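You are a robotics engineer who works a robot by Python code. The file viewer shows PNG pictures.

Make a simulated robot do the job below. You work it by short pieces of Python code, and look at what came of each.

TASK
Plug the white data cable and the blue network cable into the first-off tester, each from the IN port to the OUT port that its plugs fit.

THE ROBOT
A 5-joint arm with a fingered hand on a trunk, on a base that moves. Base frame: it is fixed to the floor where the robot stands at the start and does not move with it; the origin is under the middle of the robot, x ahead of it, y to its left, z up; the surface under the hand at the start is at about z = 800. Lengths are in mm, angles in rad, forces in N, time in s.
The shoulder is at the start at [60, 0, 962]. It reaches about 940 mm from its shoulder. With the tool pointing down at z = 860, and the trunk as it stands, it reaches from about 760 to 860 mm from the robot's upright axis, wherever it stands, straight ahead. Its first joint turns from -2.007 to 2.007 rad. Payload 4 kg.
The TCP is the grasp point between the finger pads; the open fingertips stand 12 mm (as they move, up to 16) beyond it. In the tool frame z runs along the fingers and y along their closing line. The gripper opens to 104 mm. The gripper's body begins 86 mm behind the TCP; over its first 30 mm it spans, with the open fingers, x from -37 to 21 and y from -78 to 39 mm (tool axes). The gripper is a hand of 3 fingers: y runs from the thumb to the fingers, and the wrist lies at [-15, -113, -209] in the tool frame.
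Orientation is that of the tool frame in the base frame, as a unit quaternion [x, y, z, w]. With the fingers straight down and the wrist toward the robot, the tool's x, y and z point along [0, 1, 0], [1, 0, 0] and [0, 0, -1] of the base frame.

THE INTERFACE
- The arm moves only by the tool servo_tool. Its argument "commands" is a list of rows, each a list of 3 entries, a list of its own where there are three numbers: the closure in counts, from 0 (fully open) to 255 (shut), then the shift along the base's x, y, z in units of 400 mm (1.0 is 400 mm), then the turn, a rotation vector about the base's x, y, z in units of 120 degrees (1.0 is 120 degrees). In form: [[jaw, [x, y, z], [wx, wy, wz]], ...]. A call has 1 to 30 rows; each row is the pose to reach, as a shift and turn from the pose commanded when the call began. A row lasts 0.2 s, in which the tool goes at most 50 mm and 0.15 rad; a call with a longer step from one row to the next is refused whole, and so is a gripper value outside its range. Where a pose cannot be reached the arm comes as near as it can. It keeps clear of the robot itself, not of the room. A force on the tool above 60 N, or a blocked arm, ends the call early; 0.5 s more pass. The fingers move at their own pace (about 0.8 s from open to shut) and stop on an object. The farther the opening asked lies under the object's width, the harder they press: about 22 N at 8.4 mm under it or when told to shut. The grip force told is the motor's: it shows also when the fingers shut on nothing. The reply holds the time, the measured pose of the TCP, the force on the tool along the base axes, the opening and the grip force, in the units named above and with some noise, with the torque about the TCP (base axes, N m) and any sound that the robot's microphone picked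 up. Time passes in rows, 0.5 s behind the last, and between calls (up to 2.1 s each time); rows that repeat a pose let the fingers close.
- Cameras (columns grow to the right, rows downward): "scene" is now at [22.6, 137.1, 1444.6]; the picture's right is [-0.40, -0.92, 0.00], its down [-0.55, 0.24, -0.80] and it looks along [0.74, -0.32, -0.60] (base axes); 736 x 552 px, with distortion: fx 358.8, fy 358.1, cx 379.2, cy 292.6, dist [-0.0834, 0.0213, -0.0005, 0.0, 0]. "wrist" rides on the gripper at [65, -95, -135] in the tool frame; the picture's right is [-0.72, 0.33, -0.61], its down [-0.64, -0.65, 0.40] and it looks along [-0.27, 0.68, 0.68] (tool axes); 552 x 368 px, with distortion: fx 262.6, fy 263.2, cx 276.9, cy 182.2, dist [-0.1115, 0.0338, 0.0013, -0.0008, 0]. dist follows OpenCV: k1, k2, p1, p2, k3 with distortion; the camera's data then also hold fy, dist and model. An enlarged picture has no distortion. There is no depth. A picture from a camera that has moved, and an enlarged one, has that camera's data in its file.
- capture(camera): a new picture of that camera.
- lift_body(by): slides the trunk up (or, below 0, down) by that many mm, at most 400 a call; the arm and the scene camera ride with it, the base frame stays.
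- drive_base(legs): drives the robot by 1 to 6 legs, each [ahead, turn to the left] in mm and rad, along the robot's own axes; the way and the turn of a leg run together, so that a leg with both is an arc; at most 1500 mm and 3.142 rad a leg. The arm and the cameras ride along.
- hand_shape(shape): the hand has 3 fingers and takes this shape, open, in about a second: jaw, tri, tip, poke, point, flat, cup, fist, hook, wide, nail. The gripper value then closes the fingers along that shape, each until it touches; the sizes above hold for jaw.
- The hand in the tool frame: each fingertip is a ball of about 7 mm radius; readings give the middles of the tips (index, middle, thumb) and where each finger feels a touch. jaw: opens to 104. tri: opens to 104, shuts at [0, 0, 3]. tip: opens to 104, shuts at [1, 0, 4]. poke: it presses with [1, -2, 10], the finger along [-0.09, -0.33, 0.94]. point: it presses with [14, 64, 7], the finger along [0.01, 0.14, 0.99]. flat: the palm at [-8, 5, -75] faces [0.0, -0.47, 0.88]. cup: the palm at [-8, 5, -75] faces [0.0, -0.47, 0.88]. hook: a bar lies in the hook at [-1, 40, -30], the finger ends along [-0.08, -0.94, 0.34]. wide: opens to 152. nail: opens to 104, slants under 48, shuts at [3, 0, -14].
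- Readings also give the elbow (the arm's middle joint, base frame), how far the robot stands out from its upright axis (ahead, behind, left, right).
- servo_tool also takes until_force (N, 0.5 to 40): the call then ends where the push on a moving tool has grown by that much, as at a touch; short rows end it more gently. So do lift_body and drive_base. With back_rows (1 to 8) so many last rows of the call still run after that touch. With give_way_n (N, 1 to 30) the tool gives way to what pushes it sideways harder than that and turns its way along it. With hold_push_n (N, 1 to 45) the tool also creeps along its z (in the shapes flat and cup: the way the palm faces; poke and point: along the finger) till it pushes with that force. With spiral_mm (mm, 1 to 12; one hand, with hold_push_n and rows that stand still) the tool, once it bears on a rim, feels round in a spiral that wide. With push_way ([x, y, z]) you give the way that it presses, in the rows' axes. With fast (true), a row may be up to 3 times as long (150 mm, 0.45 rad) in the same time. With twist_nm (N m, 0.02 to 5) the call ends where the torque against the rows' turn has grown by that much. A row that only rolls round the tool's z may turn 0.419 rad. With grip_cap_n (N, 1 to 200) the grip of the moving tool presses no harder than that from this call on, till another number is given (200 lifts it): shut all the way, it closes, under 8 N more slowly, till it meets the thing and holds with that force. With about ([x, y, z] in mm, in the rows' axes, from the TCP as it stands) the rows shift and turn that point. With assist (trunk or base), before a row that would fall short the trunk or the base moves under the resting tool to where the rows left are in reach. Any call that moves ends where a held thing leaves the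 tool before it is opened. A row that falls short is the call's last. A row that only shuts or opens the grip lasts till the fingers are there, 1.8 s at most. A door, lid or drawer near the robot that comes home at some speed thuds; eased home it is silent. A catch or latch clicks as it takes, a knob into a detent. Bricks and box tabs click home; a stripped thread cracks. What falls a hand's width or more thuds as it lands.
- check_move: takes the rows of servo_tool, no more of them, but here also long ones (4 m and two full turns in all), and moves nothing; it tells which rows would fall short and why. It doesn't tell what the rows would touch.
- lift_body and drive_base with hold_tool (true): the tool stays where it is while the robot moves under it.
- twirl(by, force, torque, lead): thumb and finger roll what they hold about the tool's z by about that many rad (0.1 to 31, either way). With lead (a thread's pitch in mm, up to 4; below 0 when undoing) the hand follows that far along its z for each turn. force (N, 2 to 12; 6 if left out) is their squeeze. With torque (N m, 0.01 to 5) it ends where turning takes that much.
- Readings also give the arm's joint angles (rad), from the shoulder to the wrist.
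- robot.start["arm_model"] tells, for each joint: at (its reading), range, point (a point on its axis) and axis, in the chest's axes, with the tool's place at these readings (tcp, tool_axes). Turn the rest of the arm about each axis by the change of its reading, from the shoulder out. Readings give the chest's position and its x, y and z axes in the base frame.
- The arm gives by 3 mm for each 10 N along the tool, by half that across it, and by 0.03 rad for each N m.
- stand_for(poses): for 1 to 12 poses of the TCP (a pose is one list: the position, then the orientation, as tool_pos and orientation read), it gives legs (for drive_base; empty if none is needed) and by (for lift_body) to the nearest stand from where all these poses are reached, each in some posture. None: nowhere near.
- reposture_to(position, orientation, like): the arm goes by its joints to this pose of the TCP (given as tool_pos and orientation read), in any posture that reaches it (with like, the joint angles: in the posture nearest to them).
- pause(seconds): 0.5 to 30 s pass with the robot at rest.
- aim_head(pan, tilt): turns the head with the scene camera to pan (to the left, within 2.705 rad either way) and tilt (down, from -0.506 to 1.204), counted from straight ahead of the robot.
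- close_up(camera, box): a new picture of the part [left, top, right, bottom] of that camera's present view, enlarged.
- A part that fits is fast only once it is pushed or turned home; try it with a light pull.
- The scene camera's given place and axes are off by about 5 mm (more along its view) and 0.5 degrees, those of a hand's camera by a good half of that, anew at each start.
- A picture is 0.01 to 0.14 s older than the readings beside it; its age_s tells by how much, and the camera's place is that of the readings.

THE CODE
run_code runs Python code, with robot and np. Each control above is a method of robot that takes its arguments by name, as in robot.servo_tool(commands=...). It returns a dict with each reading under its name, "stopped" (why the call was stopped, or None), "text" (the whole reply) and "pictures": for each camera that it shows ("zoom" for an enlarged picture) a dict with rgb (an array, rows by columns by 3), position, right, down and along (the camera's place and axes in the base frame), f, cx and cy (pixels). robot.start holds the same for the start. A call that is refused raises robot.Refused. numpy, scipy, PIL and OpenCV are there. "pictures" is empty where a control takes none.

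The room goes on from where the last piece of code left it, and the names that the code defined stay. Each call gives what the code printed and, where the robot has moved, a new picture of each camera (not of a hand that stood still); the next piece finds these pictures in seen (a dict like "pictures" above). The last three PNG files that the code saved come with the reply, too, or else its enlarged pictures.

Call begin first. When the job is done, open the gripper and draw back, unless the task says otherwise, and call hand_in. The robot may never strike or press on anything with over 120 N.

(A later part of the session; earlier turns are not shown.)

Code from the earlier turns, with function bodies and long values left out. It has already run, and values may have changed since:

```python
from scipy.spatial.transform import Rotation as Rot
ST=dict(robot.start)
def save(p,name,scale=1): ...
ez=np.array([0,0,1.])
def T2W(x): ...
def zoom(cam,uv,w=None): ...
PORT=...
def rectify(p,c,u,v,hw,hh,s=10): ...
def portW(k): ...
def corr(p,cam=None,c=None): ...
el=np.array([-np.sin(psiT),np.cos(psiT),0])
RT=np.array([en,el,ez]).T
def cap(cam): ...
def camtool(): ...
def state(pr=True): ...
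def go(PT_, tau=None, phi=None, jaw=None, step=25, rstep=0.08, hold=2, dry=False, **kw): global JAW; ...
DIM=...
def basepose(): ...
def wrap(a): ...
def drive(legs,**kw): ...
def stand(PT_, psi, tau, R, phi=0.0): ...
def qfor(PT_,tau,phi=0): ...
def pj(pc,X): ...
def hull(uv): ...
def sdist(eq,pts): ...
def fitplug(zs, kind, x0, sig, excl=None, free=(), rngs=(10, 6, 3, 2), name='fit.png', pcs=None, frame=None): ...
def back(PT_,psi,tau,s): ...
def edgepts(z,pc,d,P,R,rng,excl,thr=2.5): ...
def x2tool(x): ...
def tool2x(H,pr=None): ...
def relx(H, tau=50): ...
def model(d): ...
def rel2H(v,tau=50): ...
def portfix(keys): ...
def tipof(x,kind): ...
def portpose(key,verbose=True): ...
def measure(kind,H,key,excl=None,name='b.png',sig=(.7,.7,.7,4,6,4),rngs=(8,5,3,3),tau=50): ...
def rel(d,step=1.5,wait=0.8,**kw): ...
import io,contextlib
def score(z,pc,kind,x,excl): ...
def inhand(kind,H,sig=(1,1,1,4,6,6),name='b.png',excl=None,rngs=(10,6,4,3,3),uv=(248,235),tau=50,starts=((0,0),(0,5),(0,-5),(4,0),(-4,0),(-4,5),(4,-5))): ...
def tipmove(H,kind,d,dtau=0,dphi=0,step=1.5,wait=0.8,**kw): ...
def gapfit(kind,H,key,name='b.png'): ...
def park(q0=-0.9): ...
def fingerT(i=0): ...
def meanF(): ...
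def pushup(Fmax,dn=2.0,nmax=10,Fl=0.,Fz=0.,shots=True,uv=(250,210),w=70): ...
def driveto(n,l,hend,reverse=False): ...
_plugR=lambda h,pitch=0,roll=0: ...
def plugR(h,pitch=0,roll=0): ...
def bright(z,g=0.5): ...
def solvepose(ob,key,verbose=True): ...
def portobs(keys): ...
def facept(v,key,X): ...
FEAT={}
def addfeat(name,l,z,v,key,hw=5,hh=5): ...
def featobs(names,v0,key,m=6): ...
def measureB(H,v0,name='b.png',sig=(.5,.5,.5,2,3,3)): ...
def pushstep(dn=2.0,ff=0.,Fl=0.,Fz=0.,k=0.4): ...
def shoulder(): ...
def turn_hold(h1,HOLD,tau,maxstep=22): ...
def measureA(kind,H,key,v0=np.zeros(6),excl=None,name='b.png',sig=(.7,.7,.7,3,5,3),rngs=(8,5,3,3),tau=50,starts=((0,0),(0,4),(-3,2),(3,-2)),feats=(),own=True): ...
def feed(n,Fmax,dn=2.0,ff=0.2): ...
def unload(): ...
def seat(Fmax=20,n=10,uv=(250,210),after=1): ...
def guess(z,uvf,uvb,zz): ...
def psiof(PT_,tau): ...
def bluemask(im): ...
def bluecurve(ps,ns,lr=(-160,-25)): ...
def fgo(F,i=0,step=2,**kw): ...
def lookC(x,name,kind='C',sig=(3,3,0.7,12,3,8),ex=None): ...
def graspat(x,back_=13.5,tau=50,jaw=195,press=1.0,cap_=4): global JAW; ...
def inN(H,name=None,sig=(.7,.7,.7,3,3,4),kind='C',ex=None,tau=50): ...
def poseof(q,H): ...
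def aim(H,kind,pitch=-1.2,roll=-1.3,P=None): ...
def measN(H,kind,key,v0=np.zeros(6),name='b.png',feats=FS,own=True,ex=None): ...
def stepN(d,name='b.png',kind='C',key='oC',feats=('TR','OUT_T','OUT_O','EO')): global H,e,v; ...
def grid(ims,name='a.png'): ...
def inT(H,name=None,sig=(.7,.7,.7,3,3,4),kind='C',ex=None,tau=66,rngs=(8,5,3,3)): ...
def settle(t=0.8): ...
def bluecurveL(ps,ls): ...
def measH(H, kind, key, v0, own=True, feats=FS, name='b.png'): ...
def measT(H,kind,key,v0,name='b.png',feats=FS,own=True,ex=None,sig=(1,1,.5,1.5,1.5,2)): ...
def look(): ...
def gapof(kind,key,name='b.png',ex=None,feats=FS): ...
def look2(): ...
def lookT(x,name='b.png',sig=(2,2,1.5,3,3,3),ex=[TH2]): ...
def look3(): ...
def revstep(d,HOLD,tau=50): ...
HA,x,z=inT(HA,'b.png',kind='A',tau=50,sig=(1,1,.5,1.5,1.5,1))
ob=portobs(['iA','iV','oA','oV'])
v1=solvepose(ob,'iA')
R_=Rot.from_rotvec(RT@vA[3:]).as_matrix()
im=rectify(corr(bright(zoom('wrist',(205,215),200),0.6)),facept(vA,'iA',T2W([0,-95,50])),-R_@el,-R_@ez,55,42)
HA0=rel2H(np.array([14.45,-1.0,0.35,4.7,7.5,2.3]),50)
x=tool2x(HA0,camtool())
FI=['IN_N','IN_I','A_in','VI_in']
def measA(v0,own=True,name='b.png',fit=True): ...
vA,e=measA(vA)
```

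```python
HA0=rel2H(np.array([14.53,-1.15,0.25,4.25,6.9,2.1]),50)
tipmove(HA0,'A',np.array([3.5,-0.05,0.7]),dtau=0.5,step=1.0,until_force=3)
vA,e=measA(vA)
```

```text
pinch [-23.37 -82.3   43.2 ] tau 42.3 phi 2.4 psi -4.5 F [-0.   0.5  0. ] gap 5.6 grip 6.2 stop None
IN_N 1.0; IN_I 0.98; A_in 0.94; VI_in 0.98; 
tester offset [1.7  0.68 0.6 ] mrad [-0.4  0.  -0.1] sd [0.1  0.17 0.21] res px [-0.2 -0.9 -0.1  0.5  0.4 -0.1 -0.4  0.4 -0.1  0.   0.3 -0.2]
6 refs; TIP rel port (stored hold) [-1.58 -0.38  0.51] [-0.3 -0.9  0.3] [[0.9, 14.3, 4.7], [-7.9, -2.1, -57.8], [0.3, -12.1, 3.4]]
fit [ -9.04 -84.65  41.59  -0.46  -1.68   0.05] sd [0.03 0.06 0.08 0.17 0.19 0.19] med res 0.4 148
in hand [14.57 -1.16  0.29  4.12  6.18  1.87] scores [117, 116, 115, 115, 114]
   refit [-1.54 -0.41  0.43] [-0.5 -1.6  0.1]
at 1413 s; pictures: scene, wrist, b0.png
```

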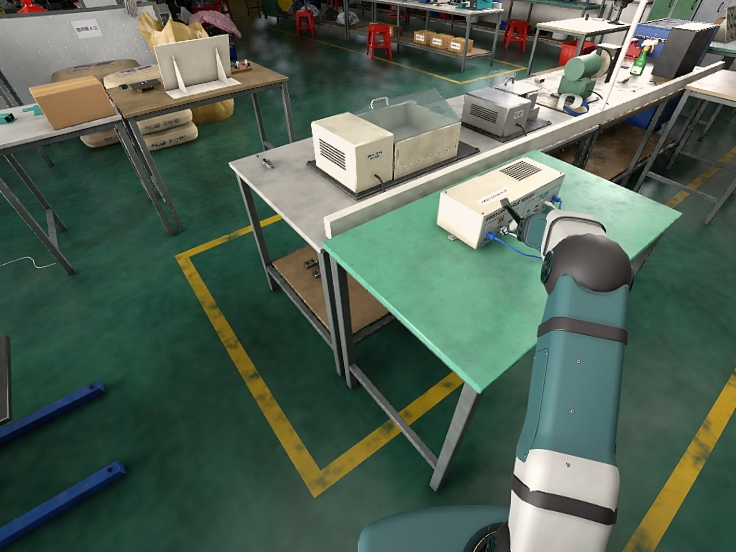

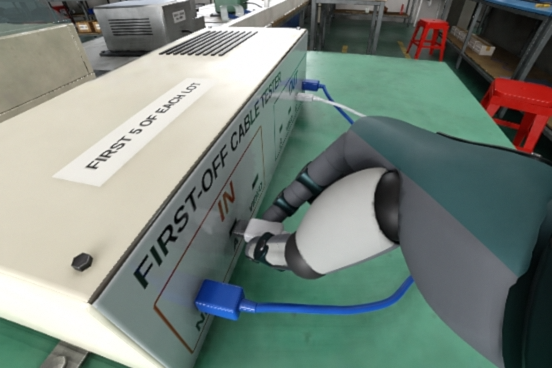

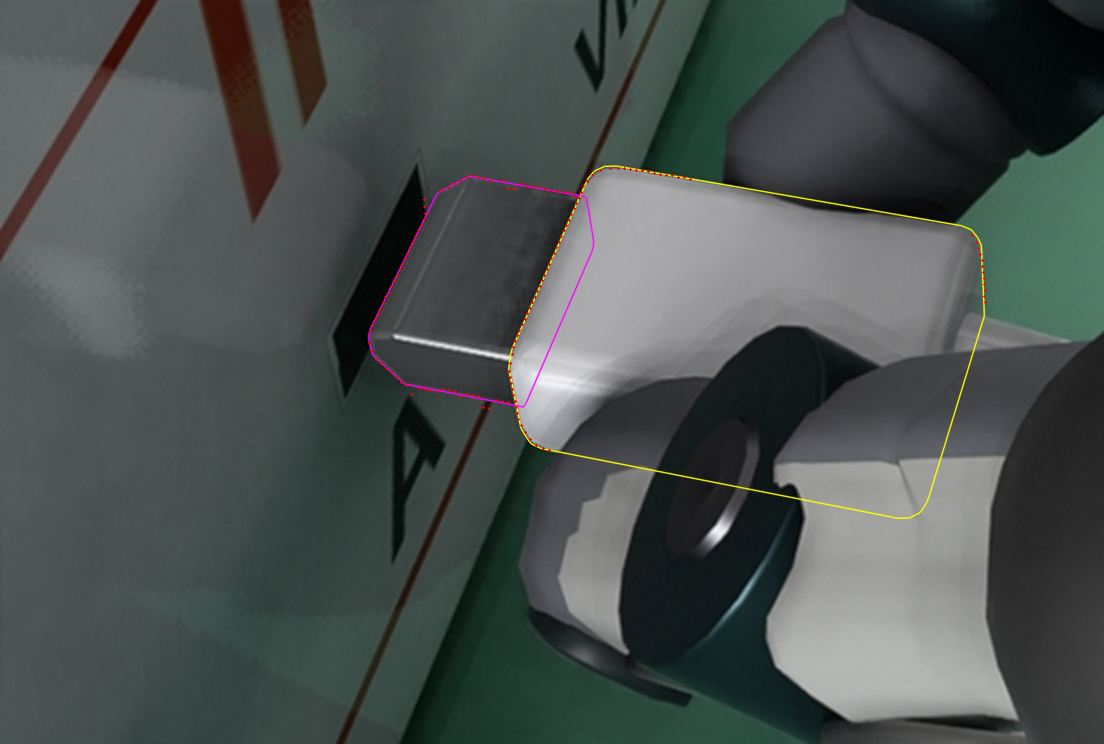

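```python
rel([3.0,0.35,-0.4],step=0.7,until_force=3)
vA,e=measA(vA,own=False)
```

```text
pinch [-20.07 -81.96  43.09] tau 42.4 phi 2.3 psi -4.3 F [ 1.2 -0.8 -1. ] gap 5.6 grip 6.2 stop None
   mean F [-0.31 -0.04 -0.02] torque [0.01, -0.04, -0.03] touch [[1.1, 10.8, 5.1], None, [1.2, -6.4, 4.3]]
IN_N 1.0; IN_I 0.94; A_in 0.91; VI_in 0.99; 
tester offset [2.17 0.84 1.39] mrad [-1.1 -1.7  1.4] sd [0.1  0.17 0.21] res px [-0.1  0.1  0.4 -0.  -0.4  0.1 -0.1 -0.   0.3 -0.1]
5 refs; TIP rel port (stored hold) [ 1.26 -0.1  -0.35] [-0.1 -0.8  0.3] [[0.9, 14.3, 4.7], [-7.9, -2.1, -57.8], [0.3, -12.1, 3.4]]
fit [ -5.74 -84.3   41.48  -0.43  -1.9   -0.03] sd [0.03 0.06 0.08 0.18 0.23 0.2 ] med res 0.5 138
in hand [14.56 -1.2   0.26  3.99  5.87  1.82] scores [92, 90, 89, 88, 88]
   refit [ 1.28 -0.2  -0.51] [-0.4 -1.8  0. ]
at 1416 s; pictures: scene, wrist, b0.png
```

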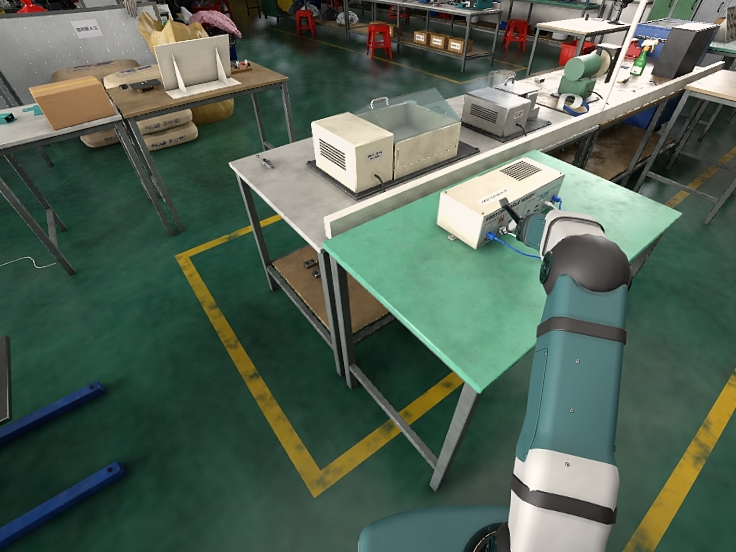

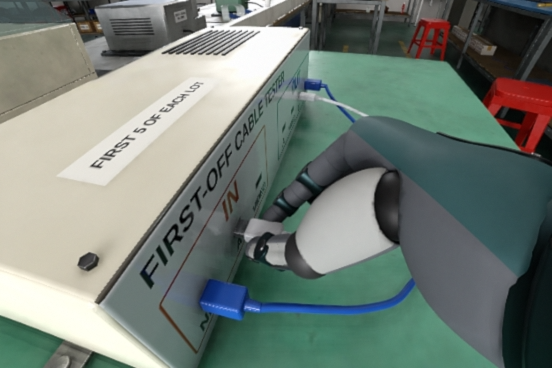

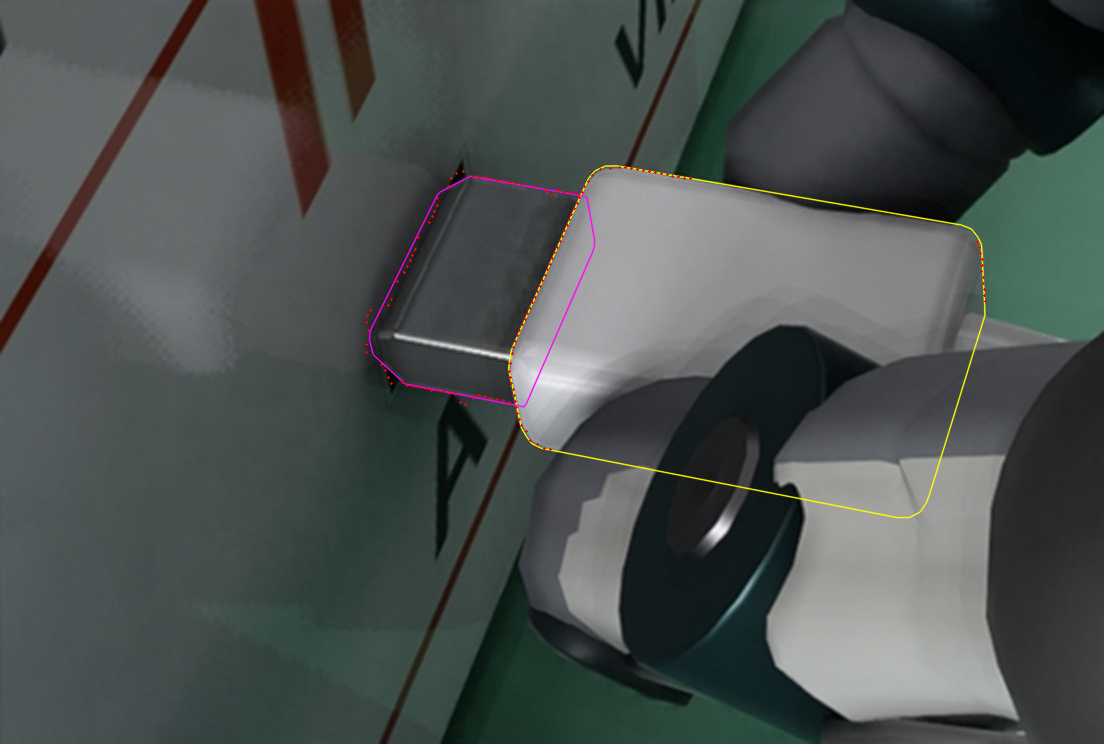

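```python
def look4(): return bright(zoom('wrist',(252,230),80),0.6)['rgb']
ims=[]
rel([1.5,0.1,0.3],step=0.7,until_force=5);ims.append(look4())
for i in range(3):
    r=pushstep(1.5);ims.append(look4())
    if 'heard' in r or meanF()[0]<-9: break
grid(ims)
```

```text
pinch [-19.43 -80.94  42.61] tau 42.4 phi 2.2 psi -4.3 F [-1.1  0.2  0.1] gap 5.6 grip 5.9 stop None
   mean F [-0.74 -0.78 -0.19] torque [0.0, 0.02, 0.01] touch [[1.2, 10.0, 5.4], None, [1.2, -5.4, 4.0]]
pinch [-18.67 -81.61  43.15] tau 42.3 phi 2.2 psi -4.2 F [-3.3  0.1  0.2] gap 7.2 grip 13.6 stop None
   mean F [-2.94 -0.11 -0.1 ] torque [0.02, 0.02, -0.02] touch [[0.4, 10.0, 4.1], None, [1.0, -6.0, 3.7]]
pinch [-17.32 -81.64  44.22] tau 42.4 phi 2.2 psi -4.3 F [-2.9 -0.4 -0.6] gap 7.2 grip 13.8 stop None
   mean F [-4.06 -0.2   0.1 ] torque [0.03, 0.01, 0.0] touch [[-0.3, 10.5, 4.8], None, [0.9, -5.8, 4.3]]
pinch [-16.48 -82.82  44.82] tau 42.6 phi 2.3 psi -4.2 F [-5.2  0.7  0. ] gap 7.2 grip 14.1 stop None
   mean F [-4.99  0.81  0.01] torque [0.01, 0.02, -0.04] touch [[-0.4, 10.0, 3.7], None, [0.1, -6.1, 3.9]]
at 1424 s; pictures: scene, wrist, a.png
```

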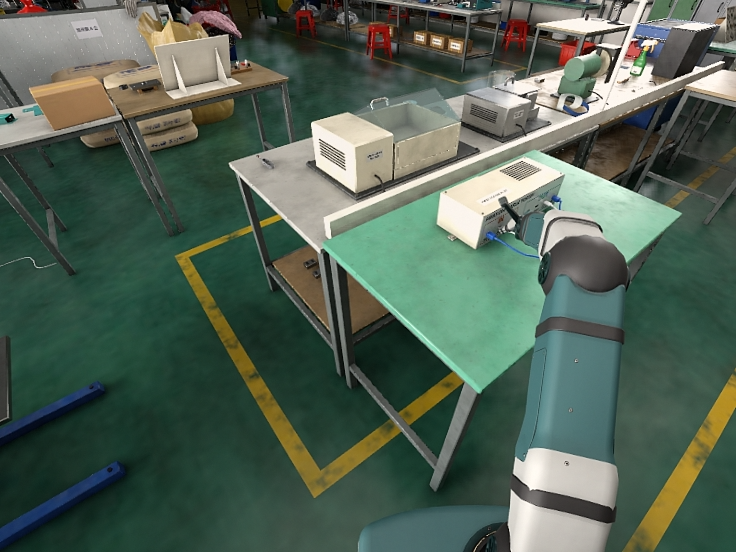

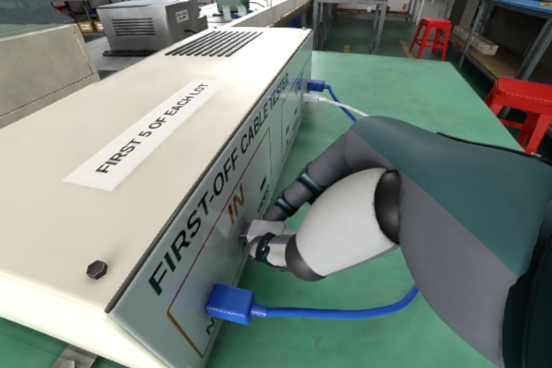

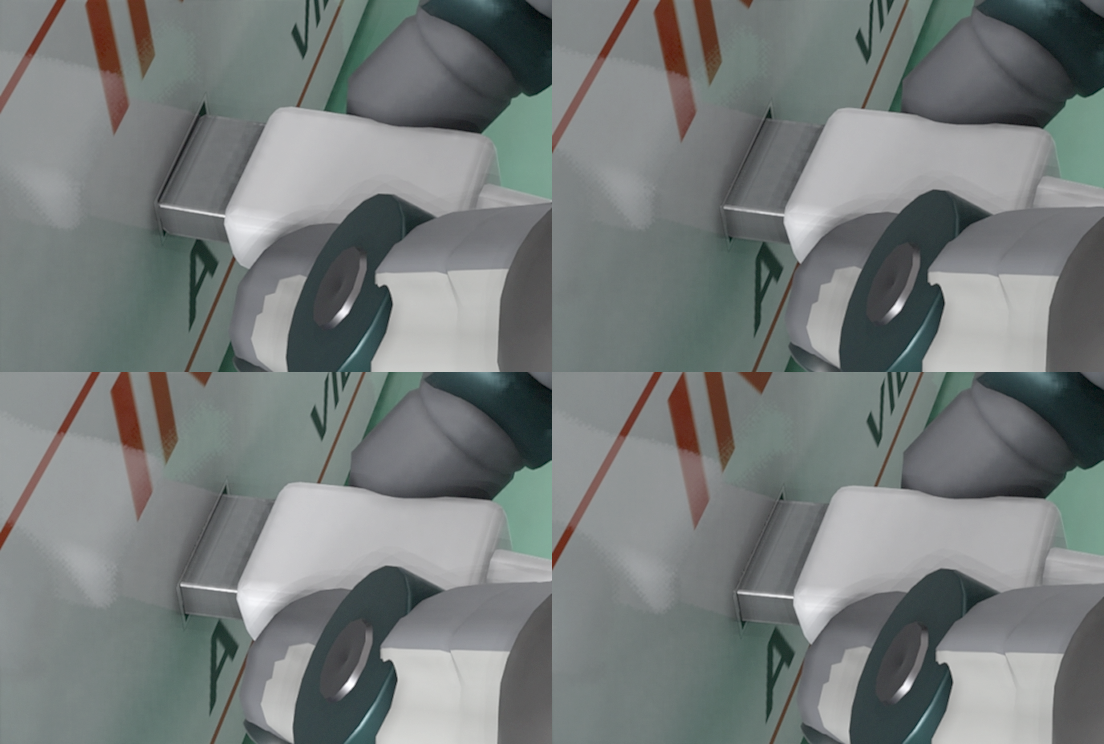

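```python
def bodyA(v0,n0=-6,name='b.png',ang=(0,-3,0)):
    ob=portobs(['iV','oA','oV'])+featobs(FI,v0,'iA');v=solvepose(ob,'iA')
    X=np.r_[0,PORT['iA'][:2]]+v[:3];z=zoom('wrist',(248,235),92);pc=corr(z)
    DIM['tmp']=dict(DIM['A'],l=0.02,c=0.01,t=0,ty=0,w=2,h=2);c=[]
    ex=[[(500,470),(640,375),(720,370),(780,305),(880,350),(1104,330),(1104,744),(480,744)],[(700,0),(1104,0),(1104,190),(960,240),(700,205)]]
    for dn in (-1.5,0,1.5):
      for dp in (-3,0,3):
        with contextlib.redirect_stdout(io.StringIO()): y=fitplug([z],'tmp',np.r_[X+[n0+dn,0,0.1],np.array(ang)+[0,dp,0]],np.array([2,0.3,0.4,3,4,1.5]),name=None,rngs=(14,10,6,3,2),excl=[ex])
        c.append((score(z,pc,'tmp',y,ex),y))
    c.sort(key=lambda t:-t[0]);y=c[0][1]
    y=fitplug([z],'tmp',y,np.array([2,0.3,0.4,3,4,1.5]),name=name,rngs=(3,2),excl=[ex])
    P,_,_,_=state(False)
    print([int(a) for a,b in c],'\nbody front rel port',(y[:3]-X).round(2),y[3:6].round(1),'pinch rel port',(P-X).round(2),'in hand',relx(x2tool(y),50).round(2));return v,y
vA,y=bodyA(vA);print(ST['fingertips'])
```

```text
IN_N 1.0; IN_I 0.8; A_in 0.92; VI_in 0.99; 
tester offset [1.89 0.68 1.62] mrad [-3.2 -0.6  0.6] sd [0.09 0.17 0.21] res px [-0.4 -0.   0.   0.   0.1  0.  -0.2  0.   0.6 -0. ]
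fit [ -4.04 -84.93  42.09   1.51  -7.04   1.17] sd [0.06 0.16 0.22 0.33 0.91 0.64] med res 0.42 62
[55, 55, 55, 55, 55, 55, 55, 55, 54] 
body front rel port [-5.93 -0.61  0.16] [ 1.5 -7.   1.2] pinch rel port [-18.37   1.49   2.9 ] in hand [12.82 -1.09 -1.14  5.89  0.58  2.72]
[[-0.2, 13.7, 4.4], [-8.1, -2.1, -59.3], [0.4, -10.6, 3.6]]
at 1424 s; pictures: b0.png
```

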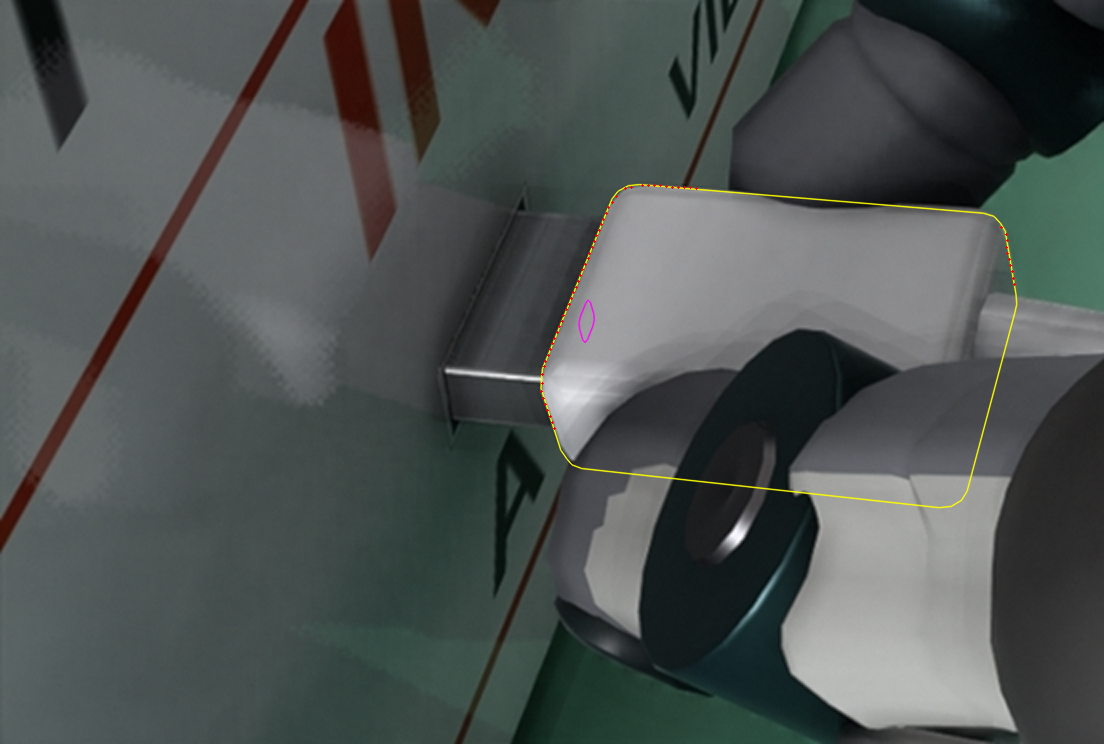

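```python
rel([0.4,0.3,-1.8],step=0.6,until_force=6)
vA,y=bodyA(vA,n0=-5.5)
```

```text
pinch [-16.38 -82.65  41.82] tau 42.6 phi 2.2 psi -4.1 F [-5.3 -0.4  0.2] gap 7.2 grip 14.0 stop None
   mean F [-5.54 -1.44  0.32] torque [0.01, 0.02, 0.0] touch [[-0.2, 10.7, 4.4], None, [0.6, -6.3, 3.3]]
IN_N 0.99; IN_I 0.8; A_in 0.84; VI_in 0.99; 
tester offset [1.85 0.35 0.61] mrad [-2.9 -2.4  1.1] sd [0.18 0.37 0.41] res px [-0.  0. -0. -0.  0.  0.]
fit [ -3.82 -85.02  40.45  -0.13  -3.56   1.4 ] sd [0.07 0.17 0.23 0.32 0.78 0.67] med res 0.42 67
[57, 56, 56, 56, 56, 56, 56, 56, 56] 
body front rel port [-5.66 -0.37 -0.46] [-0.1 -3.6  1.4] pinch rel port [-18.23   2.     0.92] in hand [12.78 -1.41  0.22  4.12  4.    3.11]
at 1426 s; pictures: scene, wrist, b0.png
```

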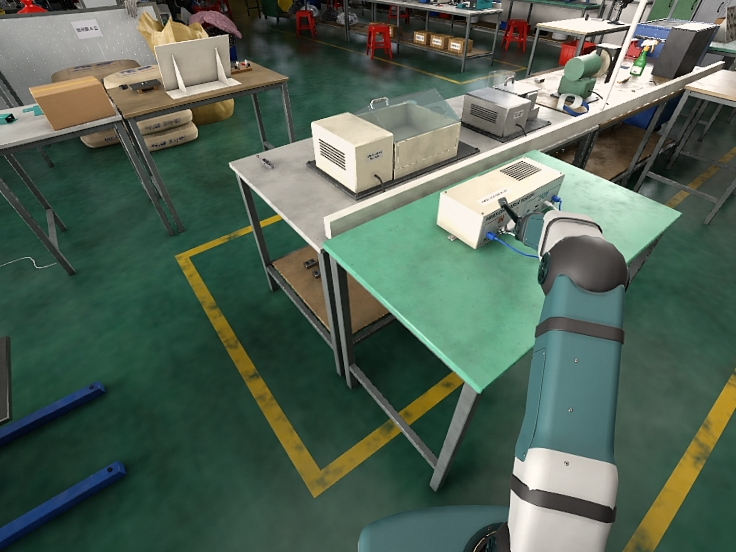

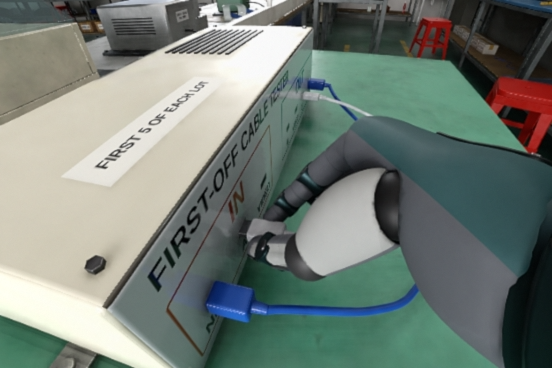

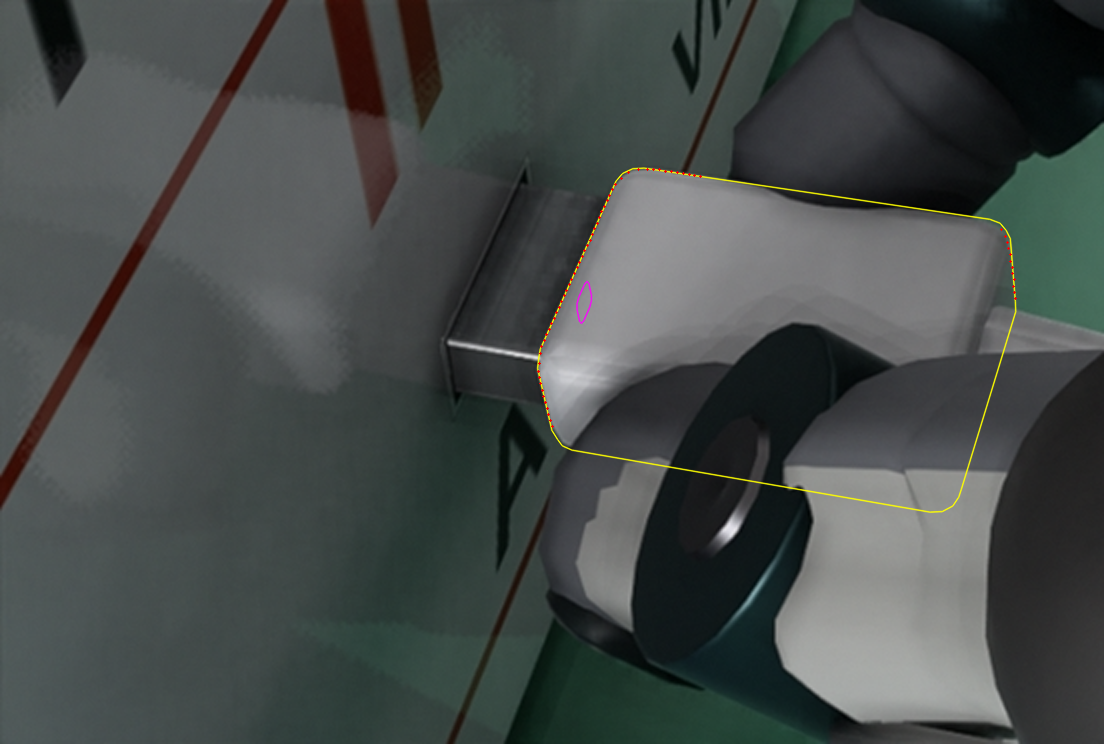

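```python
for i in range(2):
    F=meanF()
    r=rel([1.5,np.clip(0.3*F[1],-1,1),-0.6 if i==0 else np.clip(0.25*(y[4]+1.5),-0.8,0.5)-0.2],step=0.7,until_force=10)
    vA,y=bodyA(vA,n0=y[0]-vA[0]+0.5,name='abc'[i]+'.png')
    if 'heard' in r or meanF()[0]<-11: break
```

```text
pinch [-16.74 -82.88  42.78] tau 42.5 phi 2.4 psi -4.1 F [-7.9 -0.9  0.8] gap 7.2 grip 13.5 stop None
   mean F [-7.77 -0.75  0.68] torque [0.0, 0.01, -0.02] touch [[-0.5, 10.3, 4.1], None, [0.8, -5.0, 2.9]]
IN_N 0.99; IN_I 0.8; A_in 0.77; VI_in 0.98; 
tester offset [0.57 0.55 1.97] mrad [-2.5 -2.6 -1.3] sd [0.17 0.37 0.41] res px [-0.3  0.2 -0.3  0.3  0.3 -0.4  0.1 -0.2  0.2  0.1]
fit [ -4.47 -85.01  41.75   0.09  -2.21   1.71] sd [0.06 0.17 0.21 0.31 0.56 0.71] med res 0.37 66
[54, 54, 54, 54, 54, 54, 54, 53, 53] 
body front rel port [-5.05 -0.56 -0.53] [ 0.1 -2.2  1.7] pinch rel port [-17.31   1.56   0.51] in hand [12.42 -1.19  0.55  4.34  5.5   3.53]
pinch [-15.91 -83.49  42.17] tau 42.5 phi 2.3 psi -3.9 F [-9.7 -0.9  1.3] gap 6.8 grip 14.1 stop None
   mean F [-8.95 -0.71  0.86] torque [0.01, -0.01, -0.03] touch [[1.4, 9.9, 3.6], None, [0.2, -5.9, 4.2]]
IN_N 0.99; IN_I 0.79; A_in 0.71; VI_in 0.99; 
tester offset [0.41 0.31 1.33] mrad [-0.8 -1.4  1.9] sd [0.17 0.36 0.4 ] res px [-0.6 -0.1 -0.  -0.   0.1  0.   0.1  0.   0.3  0.1]
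fit [ -3.97 -85.18  41.22   1.38  -2.33   1.25] sd [0.07 0.18 0.23 0.31 0.56 0.75] med res 0.48 65
[53, 53, 53, 53, 53, 52, 52, 52, 52] 
body front rel port [-4.37 -0.49 -0.41] [ 1.4 -2.3  1.2] pinch rel port [-16.31   1.19   0.54] in hand [12.06 -0.83  0.6   5.42  5.36  2.85]
at 1430 s; pictures: scene, wrist, a0.png, b0.png
```

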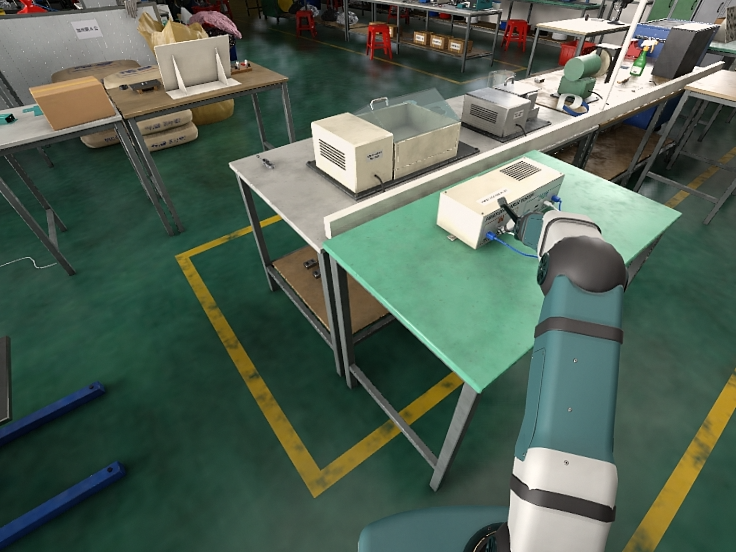

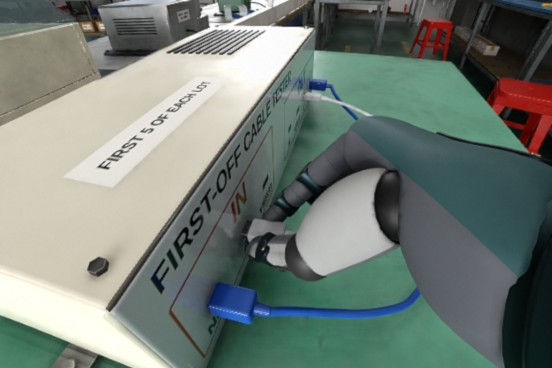

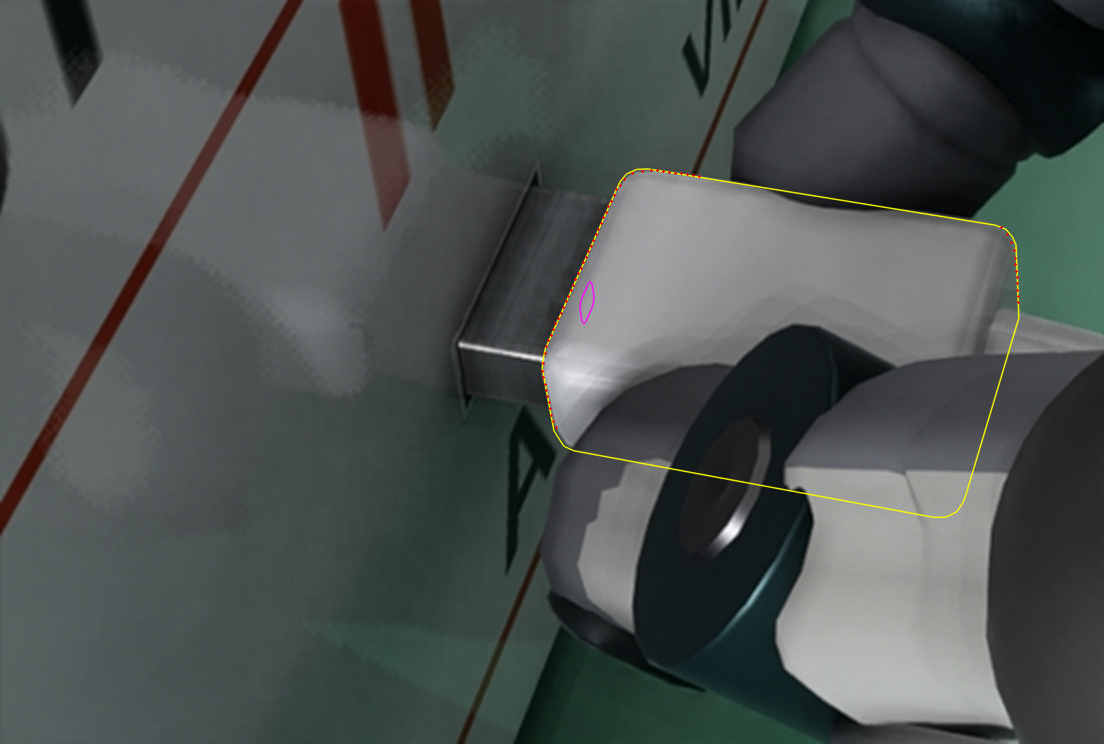

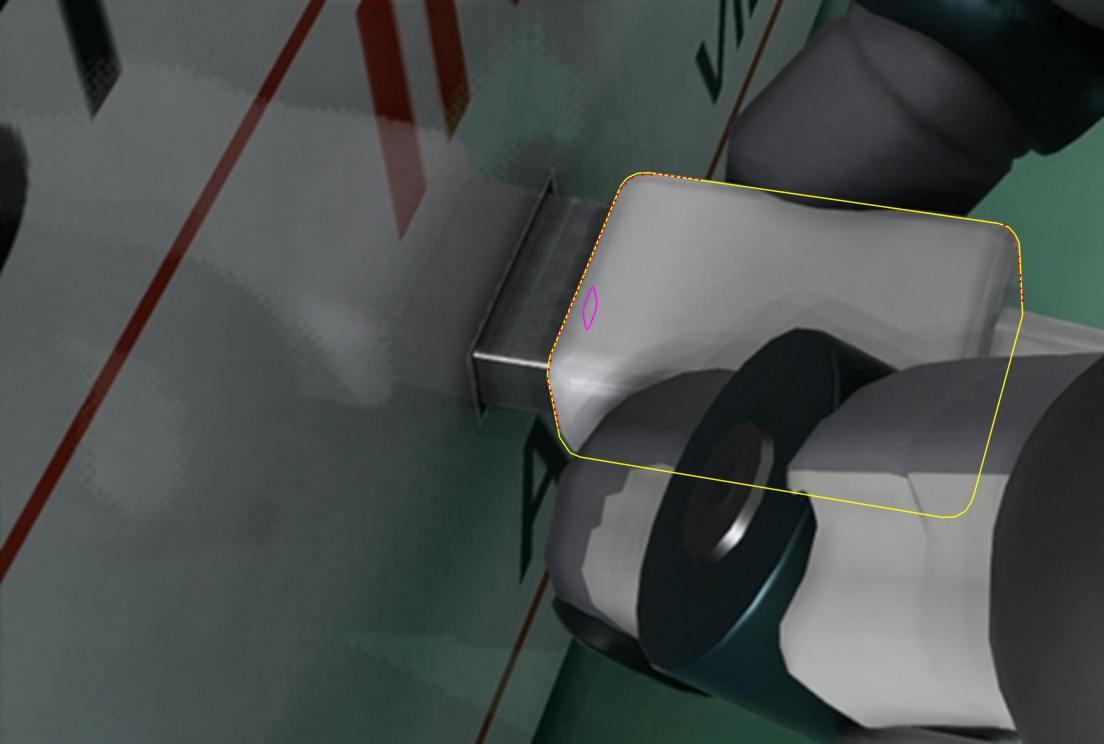

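```python
for i in range(3):
    F=meanF()
    r=rel([1.6,np.clip(0.2*F[1]+0.15*y[3],-1,1),np.clip(0.2*(y[4]+1.8),-0.8,0.5)-0.1],step=0.7,until_force=10)
    vA,y=bodyA(vA,n0=y[0]-vA[0]+0.7,name='abc'[i]+'.png')
    if 'heard' in r or meanF()[0]<-14: break
```

```text
pinch [-14.89 -82.58  42.62] tau 42.4 phi 2.3 psi -4.0 F [-12.   -0.1   0.8] gap 6.7 grip 14.2 stop None
   mean F [-11.81  -0.79   0.37] torque [0.02, 0.03, -0.02] touch [[1.0, 9.4, 3.5], None, [0.8, -6.2, 3.7]]
IN_N 0.99; IN_I 0.81; A_in 0.56; VI_in 0.97; 
tester offset [0.76 0.94 1.4 ] mrad [-1.9  0.8 -0.7] sd [0.16 0.37 0.4 ] res px [-0.6 -0.1 -0.2  0.1  0.3 -0.   0.2 -0.   0.2  0.1]
fit [ -3.01 -84.48  41.37   1.03  -3.76   0.74] sd [0.06 0.17 0.23 0.31 0.75 0.71] med res 0.39 66
[57, 57, 56, 56, 56, 56, 56, 55, 43] 
body front rel port [-3.77 -0.42 -0.33] [ 1.  -3.8  0.7] pinch rel port [-15.65   1.48   0.92] in hand [12.05 -1.02  0.3   5.19  3.96  2.31]
pinch [-11.04 -83.32  41.05] tau 42.6 phi 2.2 psi -3.9 F [-8.8  0.5  0.3] gap 6.7 grip 14.1 stop None
   mean F [-8.82 -0.49  0.1 ] torque [0.02, 0.04, -0.05] touch [[0.9, 9.8, 4.1], None, [0.1, -5.4, 4.0]]
   >> heard: snap
IN_N 0.99; IN_I 0.8; A_in 0.32; VI_in 0.88; 
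tester offset [2.04 0.13 1.02] mrad [-0.4  0.2 -0.1] sd [0.57 1.27 1.32] res px [-0.  0.  0.  0.]
fit [  1.49 -85.16  40.6    0.28  -1.97   1.51] sd [0.07 0.16 0.22 0.31 0.87 0.7 ] med res 0.39 67
[56, 56, 56, 56, 56, 56, 4, 3, 2] 
body front rel port [-0.55 -0.3  -0.73] [ 0.3 -2.   1.5] pinch rel port [-13.09   1.55  -0.28] in hand [12.59 -0.97  1.14  4.25  5.56  3.15]
at 1434 s; pictures: scene, wrist, a0.png, b0.png
```

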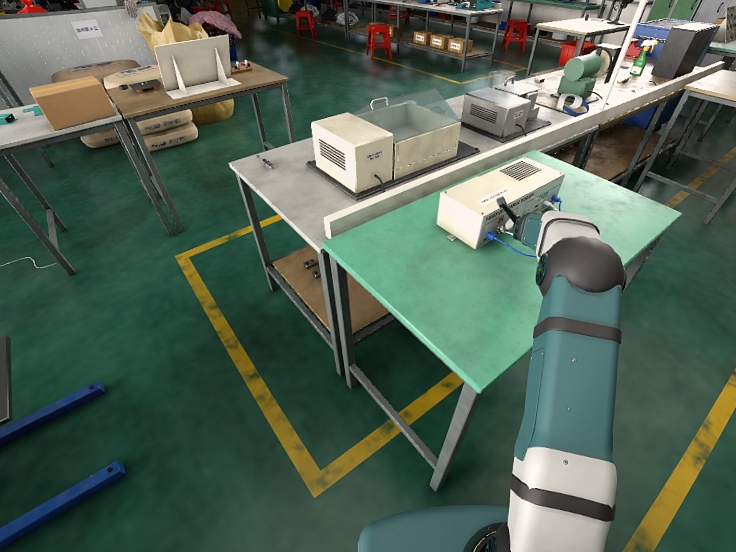

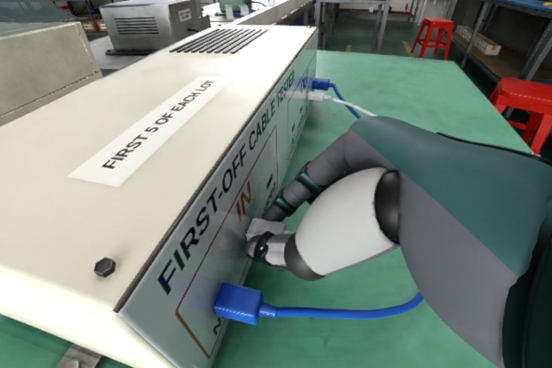

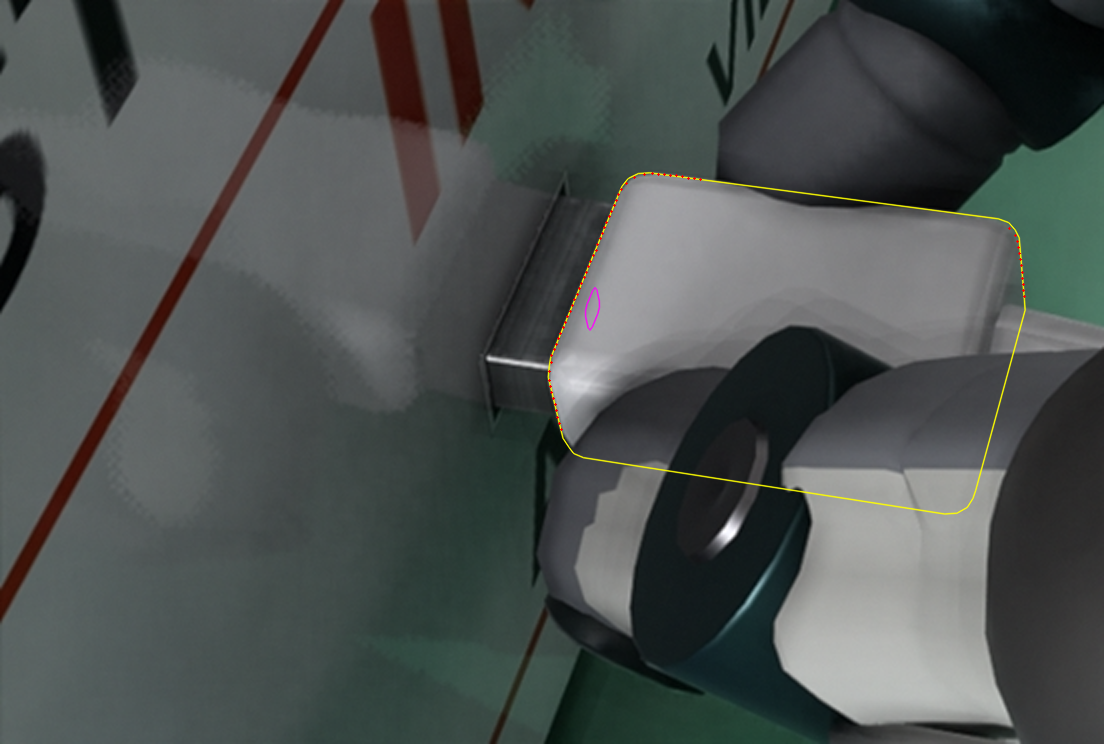

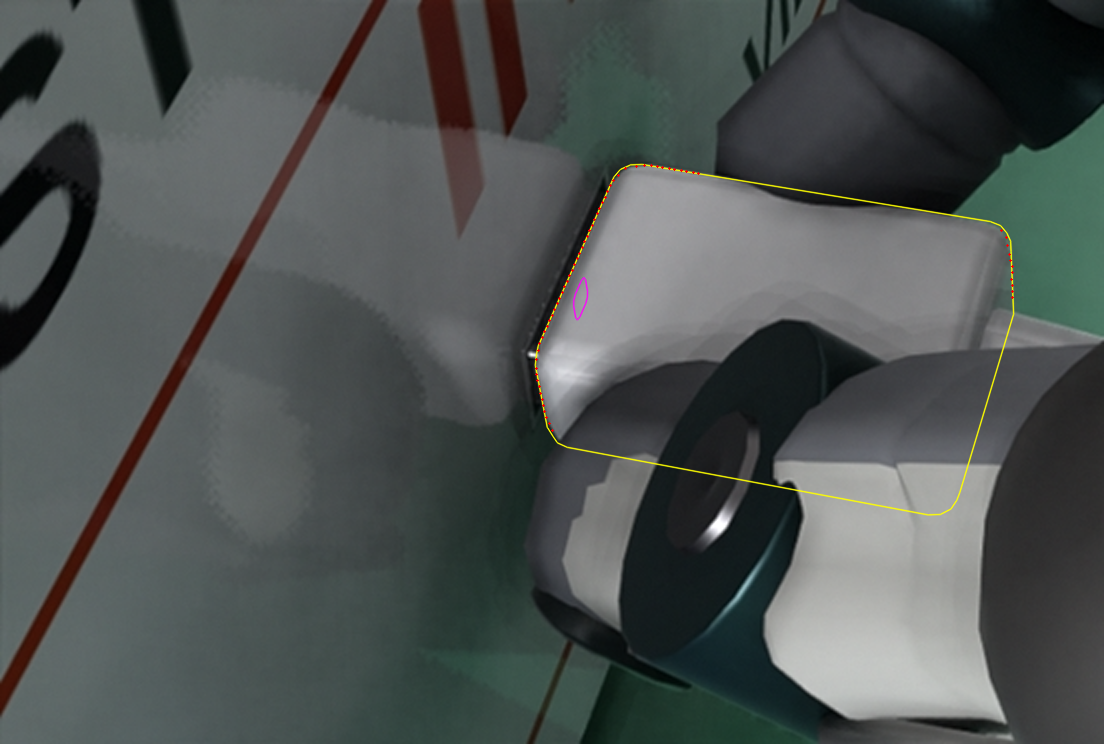

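```python
ims=[look4()]
r=rel([1.6,0,0],step=0.7,until_force=8);ims.append(look4())
unload();ims.append(look4())
for i in range(3):
    r=rel([-0.9,0,0],step=0.5,until_force=3)
    if meanF()[0]>1.8: break
ims.append(look4());grid(ims)
vA,y=bodyA(vA,n0=-0.5)
```

```text
pinch [-10.57 -82.37  41.16] tau 42.5 phi 2.3 psi -3.8 F [-10.   -0.8   0.9] gap 6.6 grip 14.2 stop None
   mean F [-10.52  -0.64   0.22] torque [0.04, -0.01, -0.02] touch [[1.2, 9.8, 3.8], None, [1.3, -6.6, 3.8]]
pinch [-12.14 -84.78  41.21] tau 42.5 phi 2.3 psi -3.9 F [-2.2 -0.2 -1.7] gap 6.1 grip 14.2 stop None
   mean F [-2.79 -0.5  -0.89] torque [0.01, -0.02, -0.02] touch [[2.1, 8.5, 4.1], None, [2.7, -7.1, 3.5]]
pinch [-12.98 -83.73  40.23] tau 42.5 phi 2.3 psi -4.0 F [ 0.8 -0.4  2. ] gap 6.9 grip 5.9 stop None
   mean F [0.62 0.3  1.43] torque [0.01, -0.01, 0.02] touch [[1.3, 8.3, 4.4], None, [1.9, -7.3, 4.0]]
pinch [-13.18 -83.67  40.18] tau 42.5 phi 2.3 psi -4.0 F [3.3 0.7 0.2] gap 6.3 grip 13.6 stop None
   mean F [2.89 0.04 0.69] torque [-0.06, 0.02, 0.04] touch [[-0.1, 8.3, 3.1], None, [0.9, -7.1, 4.4]]
IN_N 0.99; IN_I 0.82; A_in 0.37; VI_in 0.97; 
tester offset [0.8  0.72 1.47] mrad [-1.  -2.3  0.1] sd [0.16 0.36 0.4 ] res px [-0.6  0.1 -0.2  0.2  0.3 -0.3  0.2 -0.2  0.3  0.1]
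fit [  1.09 -84.59  40.85  -0.5    2.68   1.71] sd [0.07 0.17 0.23 0.29 0.48 0.71] med res 0.41 80
[64, 64, 64, 64, 63, 63, 63, 63, 63] 
body front rel port [ 0.29 -0.31 -0.92] [-0.5  2.7  1.7] pinch rel port [-13.99   0.61  -1.6 ] in hand [14.09  0.05  2.54  3.4  10.32  3.58]
at 1442 s; pictures: scene, wrist, a.png, b0.png
```

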